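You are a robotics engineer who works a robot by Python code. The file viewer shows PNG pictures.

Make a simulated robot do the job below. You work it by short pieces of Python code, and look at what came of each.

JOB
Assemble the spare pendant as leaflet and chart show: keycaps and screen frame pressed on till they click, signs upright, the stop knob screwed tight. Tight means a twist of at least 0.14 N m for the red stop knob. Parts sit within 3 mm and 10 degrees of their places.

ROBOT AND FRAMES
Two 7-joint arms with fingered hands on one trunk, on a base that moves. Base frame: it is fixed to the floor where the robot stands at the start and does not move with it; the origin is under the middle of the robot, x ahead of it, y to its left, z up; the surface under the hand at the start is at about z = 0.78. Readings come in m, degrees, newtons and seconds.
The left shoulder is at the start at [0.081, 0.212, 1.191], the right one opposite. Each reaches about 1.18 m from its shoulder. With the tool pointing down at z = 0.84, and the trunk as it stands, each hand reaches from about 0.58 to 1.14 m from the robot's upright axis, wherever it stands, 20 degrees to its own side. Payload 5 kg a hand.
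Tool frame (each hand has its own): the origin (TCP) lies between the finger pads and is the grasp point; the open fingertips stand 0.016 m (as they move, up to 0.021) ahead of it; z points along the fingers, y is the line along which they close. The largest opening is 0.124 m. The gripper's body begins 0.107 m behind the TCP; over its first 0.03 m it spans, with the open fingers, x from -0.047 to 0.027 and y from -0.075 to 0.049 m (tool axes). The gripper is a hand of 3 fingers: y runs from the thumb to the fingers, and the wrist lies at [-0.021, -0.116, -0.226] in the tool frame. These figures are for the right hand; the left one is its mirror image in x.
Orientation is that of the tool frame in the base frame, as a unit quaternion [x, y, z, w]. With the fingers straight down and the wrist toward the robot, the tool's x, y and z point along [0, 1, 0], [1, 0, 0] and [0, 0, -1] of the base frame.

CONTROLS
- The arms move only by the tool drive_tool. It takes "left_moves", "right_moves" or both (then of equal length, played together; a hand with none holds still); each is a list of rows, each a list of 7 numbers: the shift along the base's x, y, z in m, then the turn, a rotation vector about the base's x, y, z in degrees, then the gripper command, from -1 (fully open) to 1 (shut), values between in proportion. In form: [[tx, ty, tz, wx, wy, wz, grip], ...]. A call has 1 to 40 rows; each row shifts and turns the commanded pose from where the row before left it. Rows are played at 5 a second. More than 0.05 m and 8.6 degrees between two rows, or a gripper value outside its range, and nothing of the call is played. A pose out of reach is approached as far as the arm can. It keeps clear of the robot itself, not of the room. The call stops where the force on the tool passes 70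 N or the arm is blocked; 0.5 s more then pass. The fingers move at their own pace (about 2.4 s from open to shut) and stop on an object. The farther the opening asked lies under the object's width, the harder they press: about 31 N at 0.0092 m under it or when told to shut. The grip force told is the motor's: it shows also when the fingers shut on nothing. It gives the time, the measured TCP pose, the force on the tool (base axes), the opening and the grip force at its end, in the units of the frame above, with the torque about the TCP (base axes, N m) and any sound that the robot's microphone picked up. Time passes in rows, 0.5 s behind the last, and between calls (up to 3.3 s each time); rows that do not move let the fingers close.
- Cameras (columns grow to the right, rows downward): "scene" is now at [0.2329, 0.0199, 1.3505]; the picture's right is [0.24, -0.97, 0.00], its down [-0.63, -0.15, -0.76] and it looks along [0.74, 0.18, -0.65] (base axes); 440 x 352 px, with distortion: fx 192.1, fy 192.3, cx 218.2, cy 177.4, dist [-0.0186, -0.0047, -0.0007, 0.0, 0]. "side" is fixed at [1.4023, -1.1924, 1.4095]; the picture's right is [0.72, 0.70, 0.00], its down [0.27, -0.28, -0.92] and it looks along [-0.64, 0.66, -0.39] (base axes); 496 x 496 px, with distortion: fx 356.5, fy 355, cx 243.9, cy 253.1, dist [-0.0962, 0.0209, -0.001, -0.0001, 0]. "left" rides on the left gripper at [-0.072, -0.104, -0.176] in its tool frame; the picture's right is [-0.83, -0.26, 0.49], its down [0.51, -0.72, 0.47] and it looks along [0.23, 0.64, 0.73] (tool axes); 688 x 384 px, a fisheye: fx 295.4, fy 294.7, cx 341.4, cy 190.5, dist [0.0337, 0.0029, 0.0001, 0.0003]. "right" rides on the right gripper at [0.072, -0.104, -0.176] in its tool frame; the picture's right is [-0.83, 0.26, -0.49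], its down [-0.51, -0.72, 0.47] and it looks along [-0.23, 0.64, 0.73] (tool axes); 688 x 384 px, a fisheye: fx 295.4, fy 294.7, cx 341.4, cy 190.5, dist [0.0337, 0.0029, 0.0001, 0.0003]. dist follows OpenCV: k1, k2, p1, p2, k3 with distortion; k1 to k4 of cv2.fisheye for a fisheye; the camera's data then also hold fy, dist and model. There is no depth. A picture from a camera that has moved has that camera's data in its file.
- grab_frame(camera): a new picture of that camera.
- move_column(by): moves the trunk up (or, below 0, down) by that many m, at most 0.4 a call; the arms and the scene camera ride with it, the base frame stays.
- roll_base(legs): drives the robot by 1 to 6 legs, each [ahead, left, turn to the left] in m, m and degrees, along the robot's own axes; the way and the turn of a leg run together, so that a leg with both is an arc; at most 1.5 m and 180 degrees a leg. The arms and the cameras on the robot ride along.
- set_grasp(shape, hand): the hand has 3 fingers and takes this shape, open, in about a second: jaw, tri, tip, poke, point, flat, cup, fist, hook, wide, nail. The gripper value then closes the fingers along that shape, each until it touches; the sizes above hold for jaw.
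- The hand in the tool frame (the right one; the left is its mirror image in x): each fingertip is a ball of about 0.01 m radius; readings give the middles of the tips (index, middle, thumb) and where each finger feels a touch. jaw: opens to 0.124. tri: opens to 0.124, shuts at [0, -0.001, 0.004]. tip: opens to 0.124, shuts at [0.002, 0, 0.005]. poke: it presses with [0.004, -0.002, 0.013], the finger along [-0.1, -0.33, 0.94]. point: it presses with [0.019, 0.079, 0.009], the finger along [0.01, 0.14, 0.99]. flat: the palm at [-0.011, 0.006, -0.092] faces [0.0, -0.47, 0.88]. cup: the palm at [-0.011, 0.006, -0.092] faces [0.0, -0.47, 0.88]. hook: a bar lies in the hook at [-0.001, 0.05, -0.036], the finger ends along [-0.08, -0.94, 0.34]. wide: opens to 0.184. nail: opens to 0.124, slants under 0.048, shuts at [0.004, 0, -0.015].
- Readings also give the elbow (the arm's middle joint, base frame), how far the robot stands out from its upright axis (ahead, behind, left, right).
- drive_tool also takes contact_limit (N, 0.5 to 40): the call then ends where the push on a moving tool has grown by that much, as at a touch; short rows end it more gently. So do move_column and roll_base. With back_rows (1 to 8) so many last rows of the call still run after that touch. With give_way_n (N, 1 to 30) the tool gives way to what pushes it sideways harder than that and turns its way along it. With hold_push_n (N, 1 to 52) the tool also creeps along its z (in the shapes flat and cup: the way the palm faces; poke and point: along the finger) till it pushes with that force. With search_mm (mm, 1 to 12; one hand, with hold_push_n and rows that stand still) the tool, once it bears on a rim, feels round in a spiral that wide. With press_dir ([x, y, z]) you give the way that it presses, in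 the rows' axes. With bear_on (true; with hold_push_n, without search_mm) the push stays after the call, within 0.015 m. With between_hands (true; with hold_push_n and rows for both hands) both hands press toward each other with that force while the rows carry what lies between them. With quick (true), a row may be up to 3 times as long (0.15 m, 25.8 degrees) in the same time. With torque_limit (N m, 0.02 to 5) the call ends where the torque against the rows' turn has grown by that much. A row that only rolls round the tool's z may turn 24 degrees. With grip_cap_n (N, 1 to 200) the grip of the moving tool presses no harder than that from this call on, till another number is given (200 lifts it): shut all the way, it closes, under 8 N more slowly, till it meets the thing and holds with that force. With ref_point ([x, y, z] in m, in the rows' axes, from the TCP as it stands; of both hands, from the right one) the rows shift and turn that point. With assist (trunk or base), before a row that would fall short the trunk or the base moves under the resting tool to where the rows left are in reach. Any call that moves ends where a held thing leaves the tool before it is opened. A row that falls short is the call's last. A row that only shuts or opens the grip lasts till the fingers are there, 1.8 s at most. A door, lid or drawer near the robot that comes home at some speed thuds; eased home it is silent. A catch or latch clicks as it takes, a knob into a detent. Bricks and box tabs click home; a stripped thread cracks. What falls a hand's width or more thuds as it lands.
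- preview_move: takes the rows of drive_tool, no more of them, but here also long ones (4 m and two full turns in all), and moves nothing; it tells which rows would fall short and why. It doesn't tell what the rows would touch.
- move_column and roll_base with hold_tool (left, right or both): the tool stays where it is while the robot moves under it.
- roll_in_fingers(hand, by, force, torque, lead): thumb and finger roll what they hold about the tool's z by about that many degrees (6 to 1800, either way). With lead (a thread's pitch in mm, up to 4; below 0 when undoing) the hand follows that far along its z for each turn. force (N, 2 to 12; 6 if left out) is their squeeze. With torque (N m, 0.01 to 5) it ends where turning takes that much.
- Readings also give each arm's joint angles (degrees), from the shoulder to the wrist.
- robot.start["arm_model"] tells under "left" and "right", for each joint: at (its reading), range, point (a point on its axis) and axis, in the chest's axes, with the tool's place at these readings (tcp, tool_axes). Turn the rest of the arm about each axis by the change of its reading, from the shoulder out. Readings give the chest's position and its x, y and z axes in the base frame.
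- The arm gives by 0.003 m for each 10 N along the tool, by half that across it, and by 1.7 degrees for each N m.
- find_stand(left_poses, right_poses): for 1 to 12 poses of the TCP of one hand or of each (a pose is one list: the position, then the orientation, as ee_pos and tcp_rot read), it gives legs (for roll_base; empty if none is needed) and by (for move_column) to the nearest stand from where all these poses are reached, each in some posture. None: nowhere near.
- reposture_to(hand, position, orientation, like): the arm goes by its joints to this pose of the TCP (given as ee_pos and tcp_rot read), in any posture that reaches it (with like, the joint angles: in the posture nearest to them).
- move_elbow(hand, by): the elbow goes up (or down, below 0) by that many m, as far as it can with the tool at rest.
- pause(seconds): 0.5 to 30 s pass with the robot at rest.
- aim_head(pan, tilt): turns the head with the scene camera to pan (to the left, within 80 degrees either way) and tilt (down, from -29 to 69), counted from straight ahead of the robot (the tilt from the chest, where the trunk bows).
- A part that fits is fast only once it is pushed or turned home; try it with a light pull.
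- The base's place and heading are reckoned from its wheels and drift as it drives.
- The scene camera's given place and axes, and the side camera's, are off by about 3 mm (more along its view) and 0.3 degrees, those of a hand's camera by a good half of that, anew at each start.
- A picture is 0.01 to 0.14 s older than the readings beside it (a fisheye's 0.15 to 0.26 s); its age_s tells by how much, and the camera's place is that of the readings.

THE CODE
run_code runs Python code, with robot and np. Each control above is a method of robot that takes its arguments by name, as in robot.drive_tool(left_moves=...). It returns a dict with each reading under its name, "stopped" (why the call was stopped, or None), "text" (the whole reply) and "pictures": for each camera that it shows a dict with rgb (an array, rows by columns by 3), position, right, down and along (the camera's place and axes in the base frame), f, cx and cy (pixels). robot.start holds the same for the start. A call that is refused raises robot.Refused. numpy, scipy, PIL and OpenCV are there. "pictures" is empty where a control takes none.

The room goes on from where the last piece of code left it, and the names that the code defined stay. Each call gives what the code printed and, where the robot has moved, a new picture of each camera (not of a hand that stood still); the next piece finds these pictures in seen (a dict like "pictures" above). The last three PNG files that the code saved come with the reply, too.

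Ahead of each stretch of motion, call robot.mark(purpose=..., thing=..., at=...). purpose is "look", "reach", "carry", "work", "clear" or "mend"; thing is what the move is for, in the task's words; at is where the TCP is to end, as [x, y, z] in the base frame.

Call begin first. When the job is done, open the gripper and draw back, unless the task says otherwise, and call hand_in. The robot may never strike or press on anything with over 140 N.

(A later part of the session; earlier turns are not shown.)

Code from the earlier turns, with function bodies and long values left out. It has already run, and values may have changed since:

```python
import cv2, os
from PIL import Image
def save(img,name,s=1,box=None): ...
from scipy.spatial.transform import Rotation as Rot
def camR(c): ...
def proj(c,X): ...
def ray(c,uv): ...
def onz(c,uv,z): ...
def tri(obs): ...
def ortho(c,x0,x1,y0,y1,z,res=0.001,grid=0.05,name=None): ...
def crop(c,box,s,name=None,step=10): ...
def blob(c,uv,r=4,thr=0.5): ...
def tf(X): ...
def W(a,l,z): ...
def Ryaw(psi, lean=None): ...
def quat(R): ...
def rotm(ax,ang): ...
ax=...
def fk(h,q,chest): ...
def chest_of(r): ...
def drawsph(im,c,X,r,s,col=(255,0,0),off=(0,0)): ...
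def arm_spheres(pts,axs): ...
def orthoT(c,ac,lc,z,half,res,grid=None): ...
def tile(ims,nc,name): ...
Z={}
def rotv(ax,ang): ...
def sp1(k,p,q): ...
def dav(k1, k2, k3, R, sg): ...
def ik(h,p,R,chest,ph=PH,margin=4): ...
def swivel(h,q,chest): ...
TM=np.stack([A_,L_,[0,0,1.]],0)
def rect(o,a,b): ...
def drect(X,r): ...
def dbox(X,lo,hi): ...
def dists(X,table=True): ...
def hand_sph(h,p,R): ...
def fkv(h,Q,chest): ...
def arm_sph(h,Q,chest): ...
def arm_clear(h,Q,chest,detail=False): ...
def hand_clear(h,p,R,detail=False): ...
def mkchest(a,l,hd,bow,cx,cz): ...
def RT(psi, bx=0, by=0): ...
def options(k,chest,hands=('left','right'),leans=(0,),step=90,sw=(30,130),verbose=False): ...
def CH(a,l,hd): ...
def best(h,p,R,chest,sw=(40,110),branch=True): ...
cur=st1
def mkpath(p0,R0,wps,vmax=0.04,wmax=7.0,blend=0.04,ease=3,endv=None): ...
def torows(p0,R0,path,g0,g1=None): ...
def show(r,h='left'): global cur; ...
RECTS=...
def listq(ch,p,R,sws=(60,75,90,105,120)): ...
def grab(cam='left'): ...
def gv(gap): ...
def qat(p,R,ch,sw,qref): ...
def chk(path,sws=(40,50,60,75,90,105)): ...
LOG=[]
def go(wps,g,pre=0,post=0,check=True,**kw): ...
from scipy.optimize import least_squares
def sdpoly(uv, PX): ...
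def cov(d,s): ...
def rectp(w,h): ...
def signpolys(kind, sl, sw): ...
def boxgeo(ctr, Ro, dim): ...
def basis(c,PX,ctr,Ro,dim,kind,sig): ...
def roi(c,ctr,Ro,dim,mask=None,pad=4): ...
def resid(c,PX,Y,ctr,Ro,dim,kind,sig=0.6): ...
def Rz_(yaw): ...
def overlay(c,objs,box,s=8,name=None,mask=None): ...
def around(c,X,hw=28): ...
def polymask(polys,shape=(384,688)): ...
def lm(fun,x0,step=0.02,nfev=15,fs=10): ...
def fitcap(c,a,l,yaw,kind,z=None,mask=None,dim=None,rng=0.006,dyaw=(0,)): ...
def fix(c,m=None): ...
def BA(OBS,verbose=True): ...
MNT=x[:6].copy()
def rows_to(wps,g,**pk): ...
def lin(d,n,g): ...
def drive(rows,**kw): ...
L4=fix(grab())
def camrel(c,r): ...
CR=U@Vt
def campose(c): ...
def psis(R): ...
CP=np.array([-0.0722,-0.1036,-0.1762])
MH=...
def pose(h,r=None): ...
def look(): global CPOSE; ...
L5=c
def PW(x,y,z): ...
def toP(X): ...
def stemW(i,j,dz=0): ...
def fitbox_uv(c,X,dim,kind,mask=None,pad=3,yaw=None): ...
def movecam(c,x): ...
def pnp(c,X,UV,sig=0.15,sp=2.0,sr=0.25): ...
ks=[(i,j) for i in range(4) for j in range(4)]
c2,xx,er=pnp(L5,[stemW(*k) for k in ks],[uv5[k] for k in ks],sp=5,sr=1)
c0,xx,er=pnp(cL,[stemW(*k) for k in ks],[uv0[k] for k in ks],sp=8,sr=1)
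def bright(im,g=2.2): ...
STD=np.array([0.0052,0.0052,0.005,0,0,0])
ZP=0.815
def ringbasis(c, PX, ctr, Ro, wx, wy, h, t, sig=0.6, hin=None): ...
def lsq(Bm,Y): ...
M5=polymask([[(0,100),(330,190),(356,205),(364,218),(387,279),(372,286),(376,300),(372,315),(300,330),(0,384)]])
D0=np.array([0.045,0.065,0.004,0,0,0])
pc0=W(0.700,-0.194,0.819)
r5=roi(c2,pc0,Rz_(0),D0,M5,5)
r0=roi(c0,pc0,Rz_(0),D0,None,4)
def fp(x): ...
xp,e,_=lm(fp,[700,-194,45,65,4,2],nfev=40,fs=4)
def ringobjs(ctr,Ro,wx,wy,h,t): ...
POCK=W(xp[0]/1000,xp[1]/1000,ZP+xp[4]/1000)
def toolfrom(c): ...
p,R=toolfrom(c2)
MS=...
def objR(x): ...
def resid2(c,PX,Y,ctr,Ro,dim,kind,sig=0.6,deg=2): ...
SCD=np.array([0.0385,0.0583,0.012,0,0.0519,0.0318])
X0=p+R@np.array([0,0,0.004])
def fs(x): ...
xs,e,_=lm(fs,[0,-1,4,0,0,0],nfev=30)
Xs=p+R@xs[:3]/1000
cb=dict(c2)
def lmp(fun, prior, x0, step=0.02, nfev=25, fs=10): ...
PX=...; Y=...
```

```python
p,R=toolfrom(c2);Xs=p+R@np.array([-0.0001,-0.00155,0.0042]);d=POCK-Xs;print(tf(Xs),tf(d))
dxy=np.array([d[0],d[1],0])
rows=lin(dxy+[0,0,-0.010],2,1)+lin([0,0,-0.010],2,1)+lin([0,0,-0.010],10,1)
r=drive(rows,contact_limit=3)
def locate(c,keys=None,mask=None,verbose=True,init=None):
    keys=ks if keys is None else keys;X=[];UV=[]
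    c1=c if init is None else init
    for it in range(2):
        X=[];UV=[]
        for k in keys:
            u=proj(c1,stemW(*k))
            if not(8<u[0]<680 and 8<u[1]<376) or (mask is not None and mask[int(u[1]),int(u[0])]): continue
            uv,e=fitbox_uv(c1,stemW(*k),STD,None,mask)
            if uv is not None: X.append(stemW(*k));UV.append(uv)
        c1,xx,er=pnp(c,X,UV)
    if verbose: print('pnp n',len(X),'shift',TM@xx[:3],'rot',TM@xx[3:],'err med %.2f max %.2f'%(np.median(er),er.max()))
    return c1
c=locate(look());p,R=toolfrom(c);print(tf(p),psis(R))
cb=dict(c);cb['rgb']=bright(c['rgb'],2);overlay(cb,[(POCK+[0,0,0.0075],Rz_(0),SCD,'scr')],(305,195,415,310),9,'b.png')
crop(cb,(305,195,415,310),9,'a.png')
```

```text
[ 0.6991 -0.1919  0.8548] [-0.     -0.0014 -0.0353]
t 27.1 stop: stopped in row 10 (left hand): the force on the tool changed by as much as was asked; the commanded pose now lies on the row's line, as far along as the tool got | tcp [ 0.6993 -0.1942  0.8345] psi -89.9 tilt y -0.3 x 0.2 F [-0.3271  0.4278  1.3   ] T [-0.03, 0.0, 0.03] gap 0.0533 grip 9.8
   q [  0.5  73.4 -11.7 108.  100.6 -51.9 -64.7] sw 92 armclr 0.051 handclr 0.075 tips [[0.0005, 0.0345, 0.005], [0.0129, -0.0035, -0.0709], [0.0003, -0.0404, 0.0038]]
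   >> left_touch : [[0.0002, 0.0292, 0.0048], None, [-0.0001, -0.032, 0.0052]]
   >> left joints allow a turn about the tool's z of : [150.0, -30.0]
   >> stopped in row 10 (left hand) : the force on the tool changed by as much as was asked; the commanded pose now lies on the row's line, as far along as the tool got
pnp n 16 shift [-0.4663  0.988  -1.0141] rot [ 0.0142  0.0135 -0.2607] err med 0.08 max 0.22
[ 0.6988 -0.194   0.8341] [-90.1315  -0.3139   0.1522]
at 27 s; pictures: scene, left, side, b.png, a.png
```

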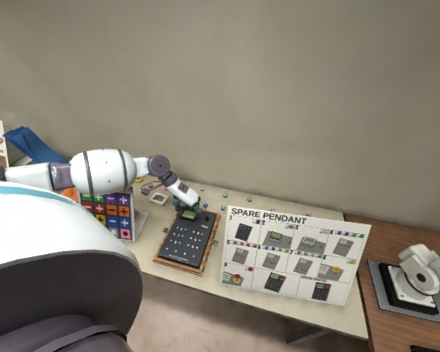

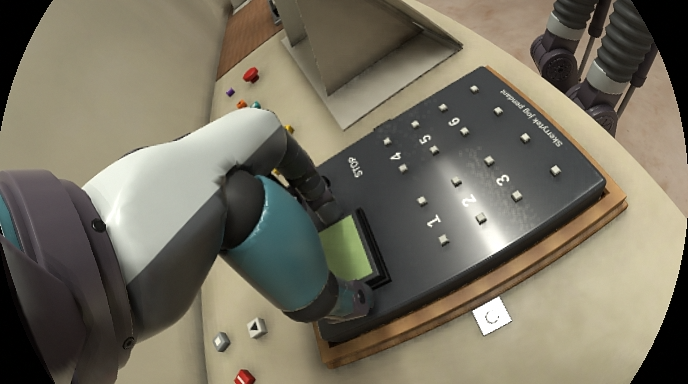

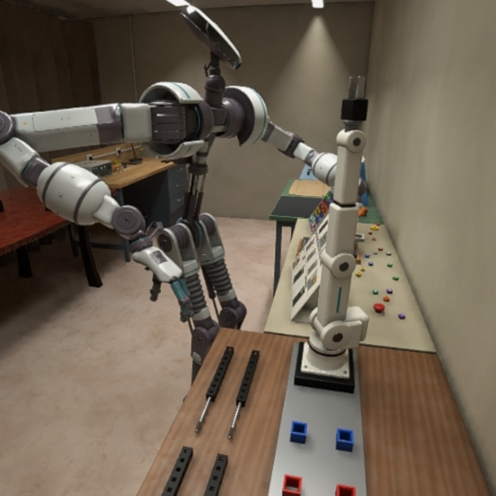

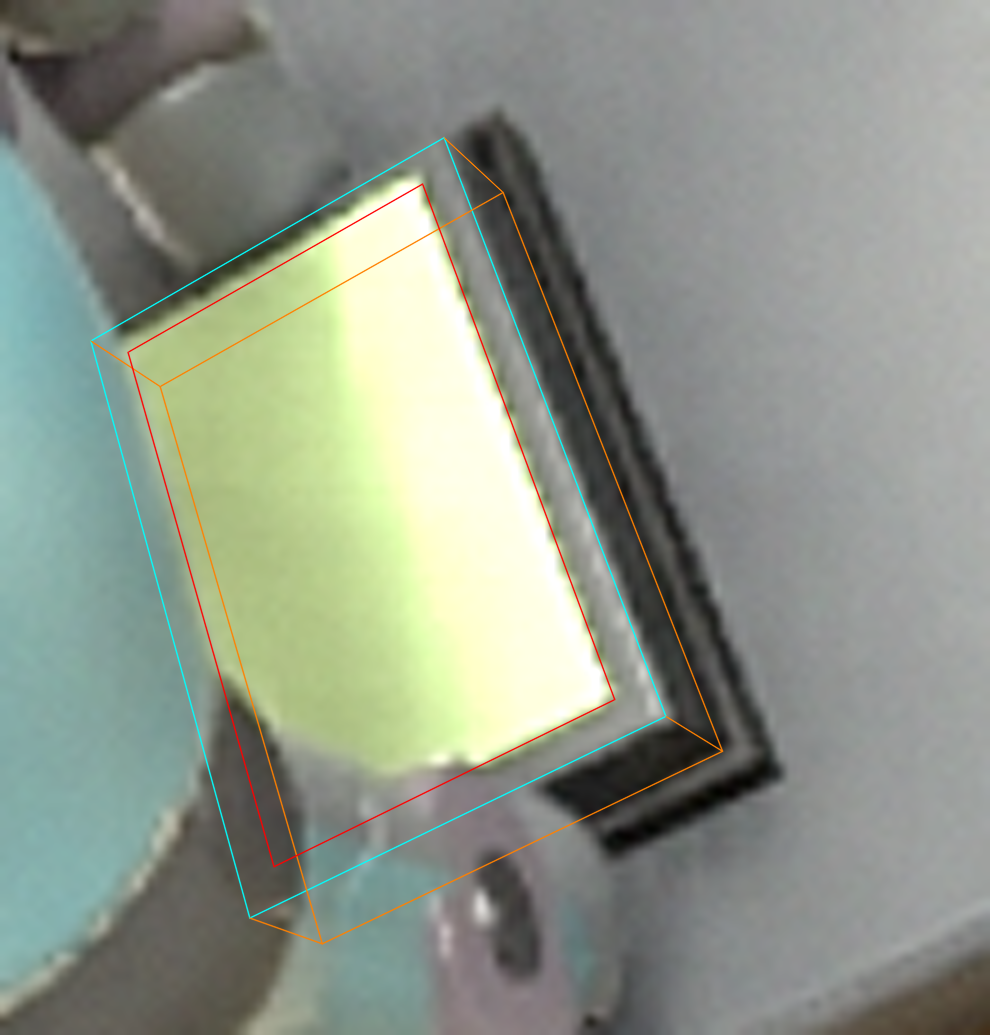

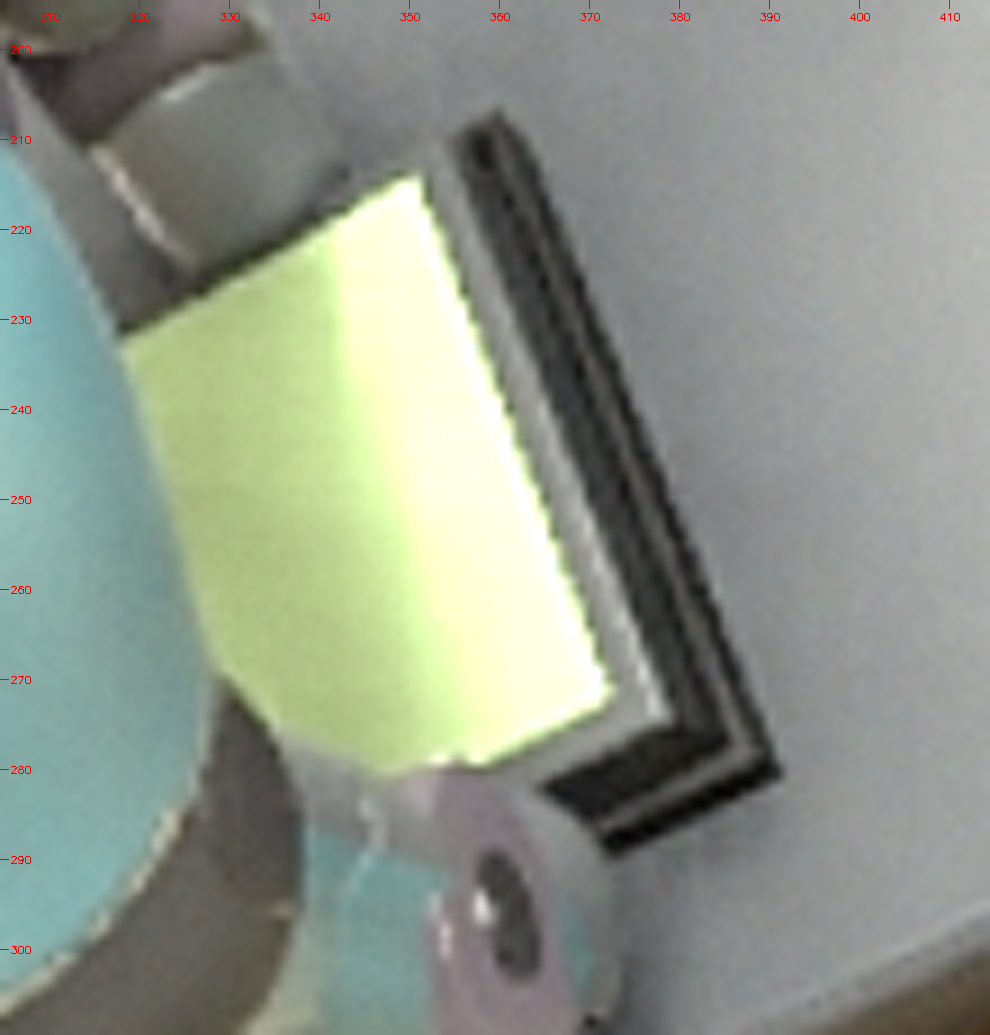

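```python
PX,Y=roi(c,p+R@np.array([0,-0.0015,0.0042]),Rz_(0),SCD,MS,pad=1)
f=lambda x:resid2(c,PX,Y,p+R@x[:3]/1000,objR(x[3:6]),SCD,'scr',deg=3)
x_,e=lmp(f,lambda x:[(x[2]-4.2)*1000],[0,-1.5,4.2,0,0,0]);print(x_,e);Xs=p+R@x_[:3]/1000;print(tf(Xs),tf(Xs-POCK))
```

```text
[-0.1922 -1.7594  4.1975  0.3303 -1.3445 -0.4803] 7.542729553494804
[ 0.6985 -0.1923  0.8299] [-0.0005  0.0011  0.0104]
at 27 s; pictures: none, as the robot has not moved
```

```python
rows=lin(W(0.0005,-0.0012,0.0002),1,1)+lin([0,0,0],1,1)+lin([0,0,-0.004],6,1)
r=drive(rows,contact_limit=3)
c=locate(look());p,R=toolfrom(c);print(tf(p),psis(R))
PX,Y=roi(c,p+R@np.array([0,-0.0015,0.0042]),Rz_(0),SCD,MS,pad=1)
f=lambda x:resid2(c,PX,Y,p+R@x[:3]/1000,objR(x[3:6]),SCD,'scr',deg=3)
x_,e=lmp(f,lambda x:[(x[2]-4.2)*1000],[0,-1.5,4.2,0,0,0]);print(x_,e);Xs=p+R@x_[:3]/1000;print(tf(Xs),tf(Xs-POCK))
cb=dict(c);cb['rgb']=bright(c['rgb'],2);crop(cb,(305,195,415,310),9,'a.png')
```

```text
t 28.5 stop: stopped in row 4 (left hand): the force on the tool changed by as much as was asked; the commanded pose now lies on the row's line, as far along as the tool got | tcp [ 0.7002 -0.1943  0.8346] psi -89.9 tilt y -0.3 x 0.2 F [-1.5808  1.0588  0.2   ] T [-0.02, 0.0, -0.02] gap 0.0533 grip 10.3
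   q [  0.8  73.3 -11.9 108.  100.4 -52.1 -64.5] sw 92 armclr 0.051 handclr 0.075 tips [[0.0005, 0.0345, 0.005], [0.0129, -0.0035, -0.0709], [-0.0007, -0.04, 0.0043]]
   >> left_touch : [[0.0, 0.0275, 0.0049], None, [-0.0014, -0.0311, 0.0049]]
   >> left joints allow a turn about the tool's z of : [150.0, -30.0]
   >> stopped in row 4 (left hand) : the force on the tool changed by as much as was asked; the commanded pose now lies on the row's line, as far along as the tool got
pnp n 16 shift [ 0.9453  0.1752 -1.936 ] rot [ 0.1021  0.1936 -0.1017] err med 0.09 max 0.20
[ 0.6992 -0.1945  0.8343] [-90.0727  -0.3612   0.2288]
[-0.3545 -2.1038  4.1977  0.3478 -0.2972 -0.517 ] 6.943384134855967
[ 0.6989 -0.1923  0.8301] [-0.0002  0.001   0.0106]
at 28 s; pictures: scene, side, a.png
```

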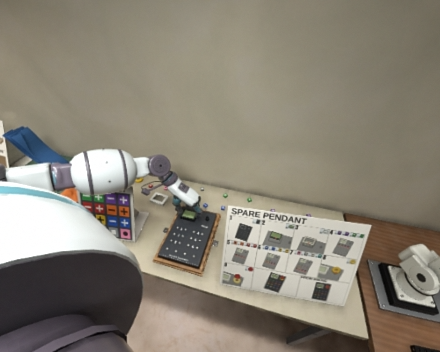

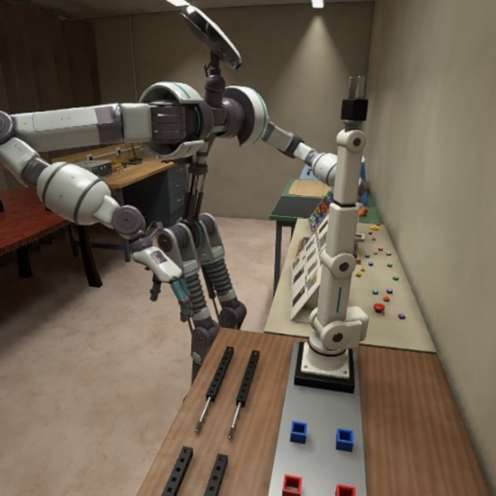

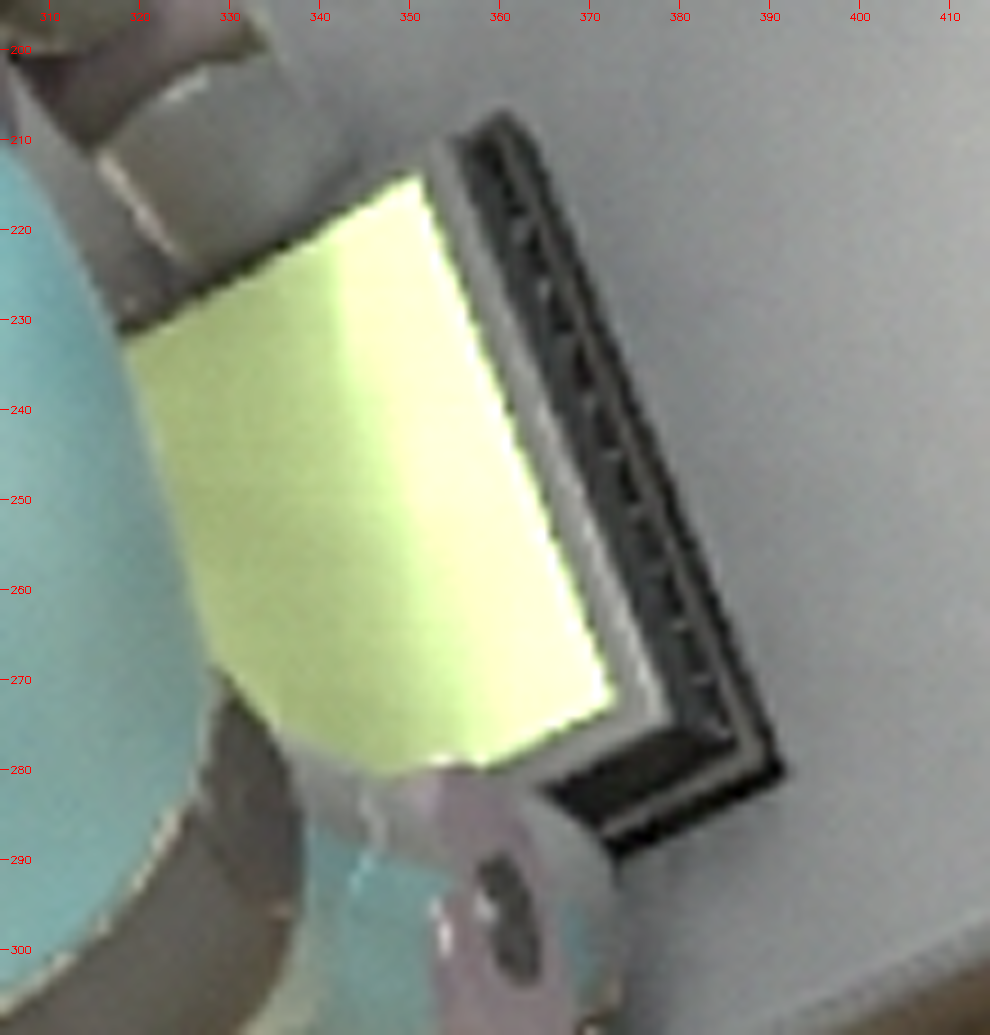

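```python
robot.mark(purpose='clear',thing='screen',at=W(0.699,-0.194,0.87).tolist())
r=drive([[0,0,0.0004,0,0,0,gv(0.060)],[0,0,0,0,0,0,gv(0.066)],[0,0,0,0,0,0,gv(0.066)]])
c=locate(look());p,R=toolfrom(c);print(tf(p),psis(R))
PX,Y=roi(c,POCK+[0,0,0.008],Rz_(0),SCD,MS,pad=1)
for zt in(0.827,0.830):
    f=lambda x:resid2(c,PX,Y,W(*(x[:3]/1000)),objR(x[3:6]),SCD,'scr',deg=3)
    x_,e=lmp(f,lambda x:[(x[2]-zt*1000)*1000],[699,-193,zt*1000,0,0,0]);print(x_,e)
cb=dict(c);cb['rgb']=bright(c['rgb'],2);crop(cb,(305,195,415,310),9,'a.png')
```

```text
t 30.0 stop: None | tcp [ 0.7013 -0.1953  0.8359] psi -89.9 tilt y -0.3 x 0.2 F [ 0.4972  0.0529 -0.3   ] T [0.01, -0.01, -0.02] gap 0.0657 grip 0.1
   q [  1.   73.1 -12.  108.  100.3 -52.2 -64.4] sw 92 armclr 0.051 handclr 0.076 tips [[-0.0002, 0.0427, 0.0048], [0.0128, -0.005, -0.0583], [-0.0003, -0.0438, 0.0038]]
   >> left_mean force : [0.62, 0.28, 0.02]
   >> right_mean force : [0.1, -0.18, -0.24]
   >> left joints allow a turn about the tool's z of : [150.0, -30.0]
pnp n 16 shift [-0.1886  1.4879 -0.918 ] rot [ 0.0388  0.018  -0.2292] err med 0.09 max 0.18
[ 0.6995 -0.1953  0.8344] [-90.0617  -0.3488   0.1222]
[ 699.4345 -193.6341  827.0025   -0.0543   -0.3944   -1.2207] 6.69491632573543
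[ 698.5406 -191.9909  830.0015    0.2902   -0.4022    0.3467] 6.544250269526908
at 30 s; pictures: scene, left, side, a.png
```

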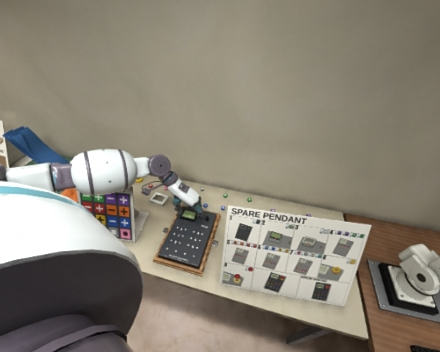

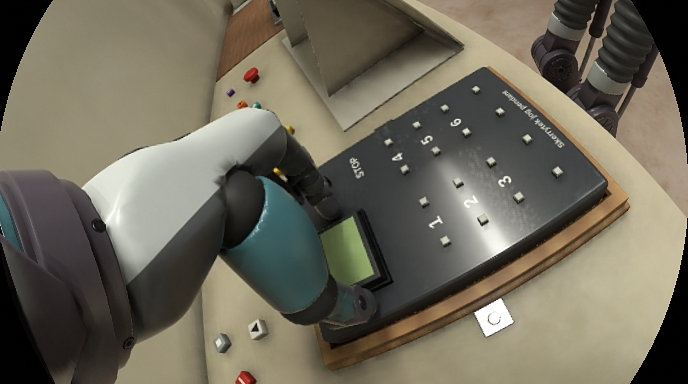

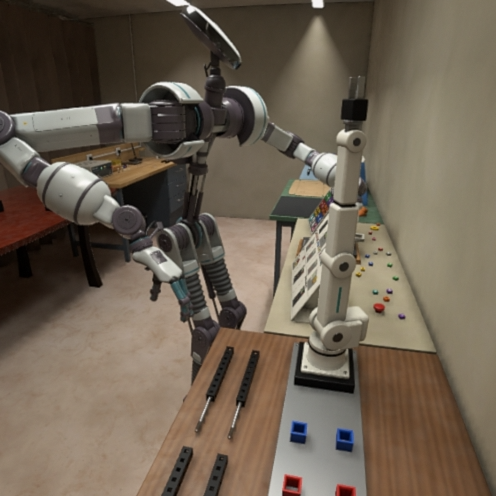

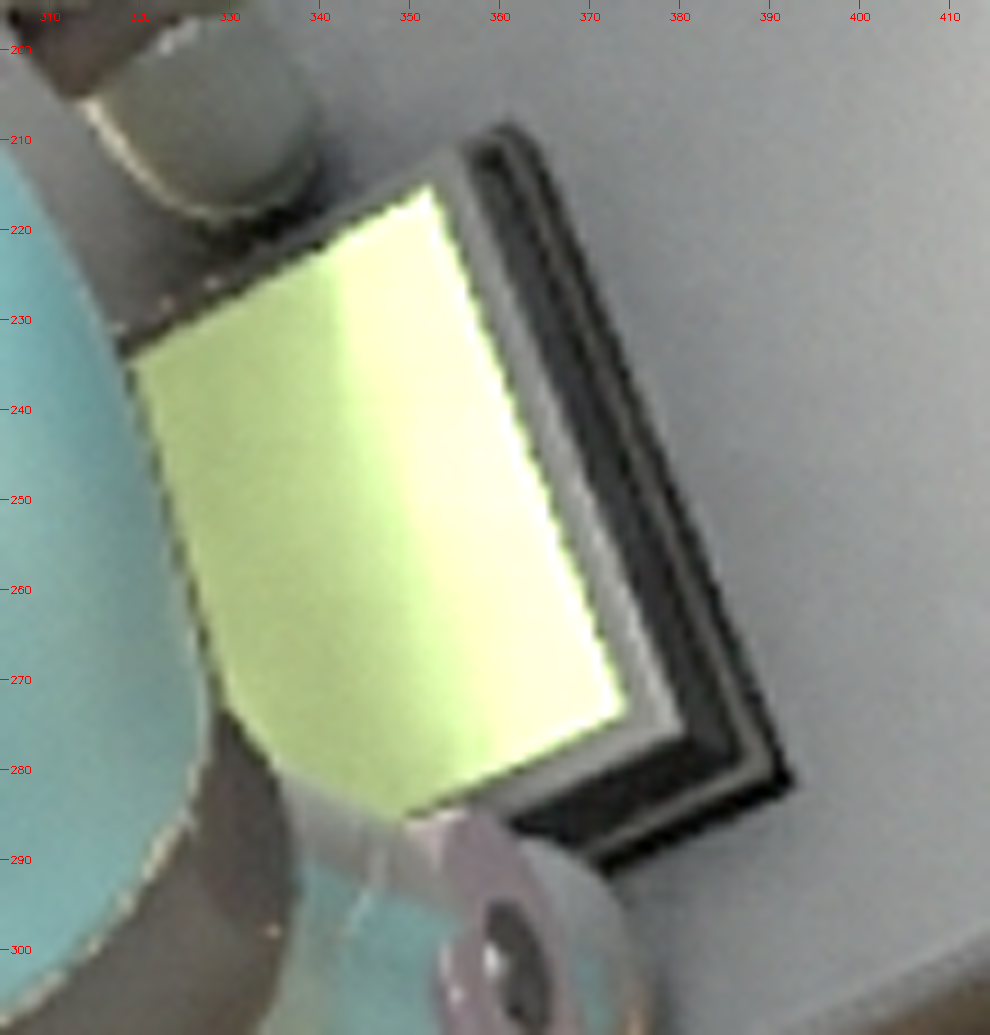

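```python
import matplotlib; matplotlib.use('Agg'); import matplotlib.pyplot as plt
def prof(c,ctr,u,v,us,vs):
    X=ctr+us[:,None,None]*u+vs[None,:,None]*v;uv=proj(c,X).astype(np.float32)
    return cv2.remap(c['rgb'].astype(np.float32),uv[...,0],uv[...,1],cv2.INTER_CUBIC).mean((1,2))
c6=c
p5,R5=toolfrom(c2);X5=p5+R5@np.array([-0.00012,-0.00156,0.0042]);X6=W(0.69854,-0.19199,0.830)
p4,R4=toolfrom(L4);X4=p4+R4@np.array([0.00009,0.00132,0.0036])
fig,ax=plt.subplots(2,1,figsize=(12,10))
us=np.arange(0.022,0.045,0.0001)
for nm,cc,X,yw in(('table',L4,X4,4.1),('hang',c2,X5,0),('now',c6,X6,0.3)):
    Ro=Rz_(yw)
    ax[0].plot(us*1000,prof(cc,X,Ro[:,1],Ro[:,0],us,np.arange(-0.0175,-0.010,0.0005)),label=nm)
    u2=np.arange(0.012,0.035,0.0001)
    ax[1].plot(u2*1000,prof(cc,X,-Ro[:,0],Ro[:,1],u2,np.arange(-0.015,0.02,0.0005)),label=nm)
    print(nm,Ro.T@(cc['position']-X))
for a in ax: a.legend();a.grid();a.set_ylim(0,120)
plt.savefig('a.png')
```

```text
Traceback (most recent call last):
  File "code42", line 2, in <module>
    import matplotlib; matplotlib.use('Agg'); import matplotlib.pyplot as plt
    ^^^^^^^^^^^^^^^^^
ModuleNotFoundError: No module named 'matplotlib'
at 30 s; pictures: none, as the robot has not moved
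```

```python
def prof(c,ctr,u,v,us,vs):
    X=ctr+us[:,None,None]*u+vs[None,:,None]*v;uv=proj(c,X).astype(np.float32)
    return cv2.remap(c['rgb'].astype(np.float32),uv[...,0],uv[...,1],cv2.INTER_CUBIC).mean((1,2))
def plot(curves,x0,x1,y1=120,w=1200,h=420):
    im=np.full((h,w,3),255,np.uint8)
    for gx in range(int(x0),int(x1)+1):
        X=int((gx-x0)/(x1-x0)*w);cv2.line(im,(X,0),(X,h),(220,220,220),1);cv2.putText(im,str(gx),(X+2,h-5),0,0.4,(0,0,0),1)
    for n,(nm,x,y) in enumerate(curves):
        col=[(255,0,0),(0,150,0),(0,0,255),(0,0,0)][n]
        cv2.polylines(im,[np.stack([(x-x0)/(x1-x0)*w,h-y/y1*h],1).astype(np.int32)],False,col,2,cv2.LINE_AA);cv2.putText(im,nm,(w-100,20+20*n),0,0.6,col,2)
    return im
c6=c
p5,R5=toolfrom(c2);X5=p5+R5@np.array([-0.00012,-0.00156,0.0042]);X6=W(0.69854,-0.19199,0.830)
p4,R4=toolfrom(L4);X4=p4+R4@np.array([0.00009,0.00132,0.0036])
us=np.arange(0.022,0.045,0.0001);u2=np.arange(0.012,0.035,0.0001);ca=[];cb_=[]
for nm,cc,X,yw in(('table',L4,X4,4.1),('hang',c2,X5,0),('now',c6,X6,0.3)):
    Ro=Rz_(yw)
    ca.append((nm,us*1000,prof(cc,X,Ro[:,1],Ro[:,0],us,np.arange(-0.0175,-0.010,0.0005))))
    cb_.append((nm,u2*1000,prof(cc,X,-Ro[:,0],Ro[:,1],u2,np.arange(-0.015,0.02,0.0005))))
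    print(nm,Ro.T@(cc['position']-X))
tile([plot(ca,22,45),plot(cb_,12,35)],1,'a.png')
```

```text
table [-0.0733  0.1086  0.1801]
hang [-0.0708  0.1056  0.1817]
now [-0.0694  0.1038  0.1822]
at 30 s; pictures: a.png
```

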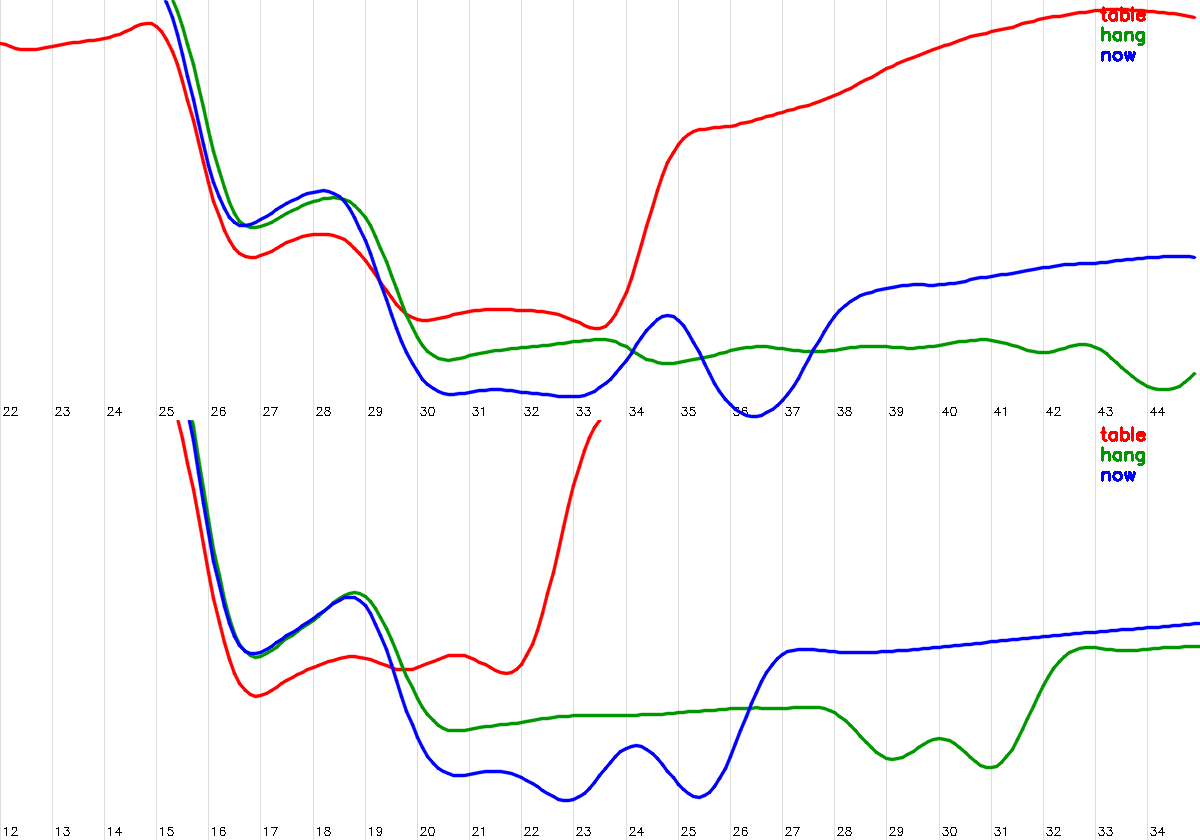

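```python
def jac(q,ch,h='left'):
    p,R,pts,axs,_=fk(h,q,ch)
    return p,R,np.r_[np.cross(axs,p-pts).T,axs.T]
def simik(q,path,ch,Wt=None,null=None,sub=2):
    q=np.array(q,float);out=[];Wi=np.diag(1/(np.ones(7) if Wt is None else np.array(Wt)))
    p0,R0,_=jac(q,ch)
    for (pt,Rt) in path:
        for s_ in range(1,sub+1):
            pp=p0+(pt-p0)*s_/sub;RR=Rot.from_rotvec(Rot.from_matrix(Rt@R0.T).as_rotvec()*s_/sub).as_matrix()@R0
            for it in range(3):
                p,R,J=jac(q,ch);e=np.r_[pp-p,Rot.from_matrix(RR@R.T).as_rotvec()]
                Jp=Wi@J.T@np.linalg.inv(J@Wi@J.T+1e-6*np.eye(6));dq=Jp@e
                if null is not None and it==0: dq+=(np.eye(7)-Jp@J)@np.radians(null(q))
                q+=np.degrees(dq)
        p0,R0=pt,Rt;out.append(q.copy())
    return np.array(out)
def rows2path(p,R,rows):
    out=[]
    for r_ in rows: p=p+np.array(r_[:3]);R=Rot.from_rotvec(np.radians(r_[3:6])).as_matrix()@R;out.append((p,R))
    return out
for q0,p0,R0,path,q1,ch in LOG:
    if not isinstance(path[0],tuple): continue
    Q=simik(q0,path,ch);print(np.round(Q[-1],1),q1,'sw',swivel('left',Q[-1],ch),swivel('left',q1,ch))
```

```text
[ 41.5  40.1 -35.2  94.2  70.8 -67.  -39.9] [41.6, 40.1, -35.2, 94.0, 71.3, -67.1, -40.4] sw 54.87520996588141 54.89490839838845
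[ -0.9  76.2  -9.9 110.  102.6 -51.1 -63.8] [-1.2, 76.1, -9.5, 109.7, 102.8, -51.4, -63.9] sw 93.96878868594688 93.9933881509767
at 30 s; pictures: none, as the robot has not moved
```

```python
DR=np.array([-0.0085,0.005,0])   # drift of the start-picture coordinates
RECTS={k:(v[0]+DR*[0.6,0.6,0],)+v[1:] for k,v in RECTS.items()}
HS=np.array([[-0.021,-0.083,-0.182,0.043],[-0.015,-0.05,-0.14,0.038],[-0.01,-0.02,-0.118,0.037],[-0.008,0.015,-0.105,0.034],
[0.012,0.04,-0.09,0.016],[-0.018,0.04,-0.09,0.016],[0.004,0.045,-0.05,0.013],[-0.016,0.04,-0.045,0.013],[0.002,0.032,-0.02,0.011],
[0,-0.055,-0.11,0.022],[0,-0.05,-0.055,0.016],[0,-0.035,-0.022,0.013],[0.072,-0.104,-0.176,0.028],[0.03,-0.095,-0.18,0.02]])
def sim(wps,q=None,start=None,verbose=True,**pk):
    ch=chest_of(cur);q=np.array(cur['left_joint angles']) if q is None else q
    p0,R0=pose('left') if start is None else start
    path=mkpath(p0,R0,wps,**pk);Q=simik(q,path,ch)
    ac=arm_clear('left',Q,ch);hc=np.array([hand_clear('left',p,R) for p,R in path]);rng=Z['left']['rng']
    jm=np.minimum(Q-rng[:,0],rng[:,1]-Q).min(0);i=ac.argmin();j=hc.argmin()
    da=arm_clear('left',Q[i],ch,True);dh=hand_clear('left',*path[j],True)
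    if verbose: print('rows %d arm %.3f(%s,row %d) hand %.3f(%s,row %d) jointmargin %d(j%d) maxdq %.0f min|q6| %.0f sw_end %.0f qend'%(len(path),ac[i],min(da,key=da.get),i,hc[j],min(dh,key=dh.get),j,jm.min(),jm.argmin()+1,np.abs(np.diff(np.r_[[q],Q],axis=0)).max(),np.abs(Q[:,5]).min(),swivel('left',Q[-1],ch)),np.round(Q[-1]))
    return Q[-1],path[-1],min(ac.min(),hc.min())
p0,R0=pose('left')
for tl in(-8,-12):
    wps=[(p0+[0,0,0.04],R0),(W(0.775,-0.06,0.885),RT(-93,tl)),(W(0.773,-0.007,0.84),RT(-94,tl))]
    q,s_,_=sim(wps);q,s_,_=sim([(W(0.773,-0.007,0.796),RT(-94,tl))],q,s_)
    q,s_,_=sim([(W(0.773,-0.02,0.87),RT(-94,tl)),(W(0.70,-0.193,0.885),RT(-90,tl)),(W(0.70,-0.193,0.835),RT(-90,tl))],q,s_)
```

```text
rows 10 arm 0.044(chart,row 9) hand 0.053(chart,row 3) jointmargin 33(j4) maxdq 6 min|q6| 52 sw_end 88 qend [ 12.  71. -12.  78. 112. -79. -89.]
rows 4 arm 0.007(chart,row 3) hand 0.049(chart,row 2) jointmargin 36(j6) maxdq 2 min|q6| 79 sw_end 86 qend [ 15.  67. -15.  74. 109. -79. -91.]
rows 11 arm 0.016(chart,row 0) hand 0.049(chart,row 0) jointmargin 36(j6) maxdq 5 min|q6| 61 sw_end 88 qend [  8.  70. -16. 103. 103. -61. -63.]
rows 10 arm 0.038(chart,row 9) hand 0.055(chart,row 3) jointmargin 31(j6) maxdq 7 min|q6| 52 sw_end 86 qend [ 17.  70. -15.  75. 111. -84. -86.]
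rows 4 arm 0.001(chart,row 3) hand 0.059(wall,row 0) jointmargin 31(j6) maxdq 2 min|q6| 83 sw_end 84 qend [ 19.  66. -17.  71. 108. -83. -89.]
rows 11 arm 0.011(chart,row 0) hand 0.059(chart,row 5) jointmargin 31(j6) maxdq 5 min|q6| 66 sw_end 86 qend [ 12.  69. -18. 101. 104. -66. -62.]
at 30 s; pictures: none, as the robot has not moved
```

```python
def elbow_to(q,sw):
    ch=chest_of(cur);q=np.array(q,float);p,R,pts,_,_=fk('left',q,ch);s0=swivel('left',q,ch);qq=q
    for s in np.linspace(s0,sw,8)[1:]:
        qq=qat(p,R,ch,s,qq)
        if qq is None: return None,None
    return qq,fk('left',qq,ch)[2][3][2]-pts[3][2]
p0,R0=pose('left')
for tl in(-6,-9):
  for sw in(100,108,115):
    wps=[(p0+[0,0,0.04],R0),(W(0.775,-0.06,0.885),RT(-93,tl)),(W(0.773,-0.007,0.84),RT(-94,tl))]
    q,s_,_=sim(wps,verbose=False);q,dz=elbow_to(q,sw);print('tl',tl,'sw',sw,'dz',dz)
    q,s_,_=sim([(W(0.773,-0.007,0.796),RT(-94,tl))],q,s_)
    q,s_,_=sim([(W(0.773,-0.02,0.87),RT(-94,tl)),(W(0.70,-0.193,0.885),RT(-90,tl)),(W(0.70,-0.193,0.835),RT(-90,tl))],q,s_)
    q,s_,_=sim([(W(0.70,-0.193,0.885),RT(-90,tl)),(W(0.83,-0.40,0.88),RT(-80,0)),(W(0.85,-0.549,0.85),RT(-74,0)),(W(0.85,-0.549,0.796),RT(-74,0))],q,s_)
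```

```text
tl -6 sw 100 dz 0.04356911549424369
rows 4 arm 0.024(chart,row 3) hand 0.043(chart,row 2) jointmargin 42(j5) maxdq 2 min|q6| 70 sw_end 98 qend [ 19.  74. -27.  75. 119. -70. -95.]
rows 11 arm 0.034(chart,row 0) hand 0.043(chart,row 0) jointmargin 37(j4) maxdq 6 min|q6| 52 sw_end 98 qend [ 16.  77. -30. 104. 109. -52. -66.]
rows 16 arm 0.034(wall,row 13) hand 0.043(wall,row 14) jointmargin 36(j4) maxdq 6 min|q6| 52 sw_end 57 qend [ 48.  36. -45.  87.  63. -57. -25.]
tl -6 sw 108 dz 0.07666766205041409
rows 4 arm 0.041(chart,row 3) hand 0.043(chart,row 2) jointmargin 35(j5) maxdq 1 min|q6| 65 sw_end 108 qend [ 34.  78. -50.  75. 128. -65. -99.]
rows 11 arm 0.051(chart,row 0) hand 0.043(chart,row 0) jointmargin 35(j5) maxdq 6 min|q6| 47 sw_end 105 qend [ 34.  81. -52. 104. 115. -47. -69.]
rows 16 arm 0.033(wall,row 13) hand 0.043(wall,row 14) jointmargin 36(j4) maxdq 6 min|q6| 47 sw_end 68 qend [ 55.  40. -58.  87.  68. -50. -21.]
tl -6 sw 115 dz 0.10443418850335728
rows 4 arm 0.058(chart,row 3) hand 0.043(chart,row 2) jointmargin 26(j5) maxdq 1 min|q6| 60 sw_end 118 qend [  64.   80.  -88.   75.  138.  -60. -103.]
rows 11 arm 0.062(wall,row 0) hand 0.043(chart,row 0) jointmargin 26(j5) maxdq 6 min|q6| 42 sw_end 111 qend [ 67.  83. -88. 104. 121. -42. -72.]
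rows 16 arm 0.032(wall,row 13) hand 0.043(wall,row 14) jointmargin 36(j4) maxdq 6 min|q6| 33 sw_end 92 qend [ 76.  45. -91.  87.  80. -33. -14.]
tl -9 sw 100 dz 0.050295695840205434
rows 4 arm 0.027(chart,row 3) hand 0.053(chart,row 2) jointmargin 42(j6) maxdq 2 min|q6| 73 sw_end 98 qend [ 25.  73. -34.  73. 120. -73. -94.]
rows 11 arm 0.037(chart,row 0) hand 0.053(chart,row 0) jointmargin 38(j4) maxdq 5 min|q6| 54 sw_end 98 qend [ 22.  77. -36. 103. 112. -54. -66.]
rows 16 arm 0.034(wall,row 13) hand 0.043(wall,row 14) jointmargin 37(j4) maxdq 6 min|q6| 54 sw_end 60 qend [ 49.  37. -48.  87.  64. -55. -24.]
tl -9 sw 108 dz 0.08252971235367967
rows 4 arm 0.044(chart,row 3) hand 0.053(chart,row 2) jointmargin 34(j5) maxdq 2 min|q6| 68 sw_end 108 qend [ 41.  77. -58.  73. 129. -68. -98.]
rows 11 arm 0.052(wall,row 0) hand 0.053(chart,row 0) jointmargin 35(j5) maxdq 5 min|q6| 49 sw_end 105 qend [ 41.  81. -59. 103. 117. -49. -69.]
rows 16 arm 0.033(wall,row 13) hand 0.043(wall,row 14) jointmargin 37(j4) maxdq 6 min|q6| 46 sw_end 73 qend [ 59.  42. -65.  87.  71. -46. -19.]
tl -9 sw 115 dz 0.1095737872593594
rows 4 arm 0.050(wall,row 3) hand 0.053(chart,row 2) jointmargin 25(j5) maxdq 2 min|q6| 63 sw_end 118 qend [  67.   79.  -91.   73.  138.  -63. -102.]
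rows 11 arm 0.050(wall,row 0) hand 0.053(chart,row 0) jointmargin 26(j5) maxdq 5 min|q6| 45 sw_end 111 qend [ 70.  82. -92. 103. 123. -45. -72.]
rows 16 arm 0.032(wall,row 13) hand 0.043(wall,row 14) jointmargin 37(j4) maxdq 6 min|q6| 31 sw_end 95 qend [ 78.  45. -95.  87.  81. -31. -13.]
at 30 s; pictures: none, as the robot has not moved
```

```python
robot.mark(purpose='reach',thing='screen frame',at=W(0.773,-0.007,0.796).tolist())
p0,R0=pose('left');tl=-7
wps=[(p0+[0,0,0.04],R0),(W(0.775,-0.06,0.885),RT(-93,tl)),(W(0.773,-0.007,0.845),RT(-94,tl))]
rows=rows_to(wps,gv(0.094),vmax=0.035)
rows[0][6]=gv(0.068)
r=drive(rows)
q,dz=elbow_to(cur['left_joint angles'],113);print(q,dz)
r=show(robot.move_elbow(hand='left',by=float(dz)))
c7=look();print(tf(pose('left')[0]))
crop(c7,(290,60,500,384),4,'a.png')
Image.fromarray(orthoT(c7,0.775,-0.007,0.792,0.09,0.0002,0.01)).save('b.png')
```

```text
t 32.6 stop: None | tcp [ 0.7736 -0.0029  0.8465] psi -93.9 tilt y -7.0 x -0.1 F [ 0.4642 -0.3931 -0.7   ] T [-0.01, 0.0, 0.02] gap 0.095 grip 0.0
   q [ 10.3  72.  -10.8  78.5 113.  -77.8 -89.1] sw 89 armclr 0.050 handclr 0.059 tips [[-0.0005, 0.0561, 0.0042], [0.0128, -0.0045, -0.057], [-0.0001, -0.0582, 0.0046]]
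   >> left joints allow a turn about the tool's z of : [100.0, -230.0]
[ 58.3838  83.3435 -77.0773  78.5085 133.9713 -64.7987 -98.1257] 0.09821452919419871
t 35.2 stop: None | tcp [ 0.7735 -0.003   0.8465] psi -94.2 tilt y -7.0 x 0.1 F [ 0.0529 -0.4972 -0.9   ] T [-0.02, 0.01, 0.02] gap 0.0951 grip 0.1
   q [ 51.7  83.4 -69.   78.9 132.4 -65.4 -97.2] sw 112 armclr 0.059 handclr 0.059 tips [[-0.0005, 0.0561, 0.0042], [0.0128, -0.0045, -0.057], [-0.0001, -0.0582, 0.0046]]
[ 0.7733 -0.0053  0.8449]
at 35 s; pictures: scene, left, side, a.png, b.png
```

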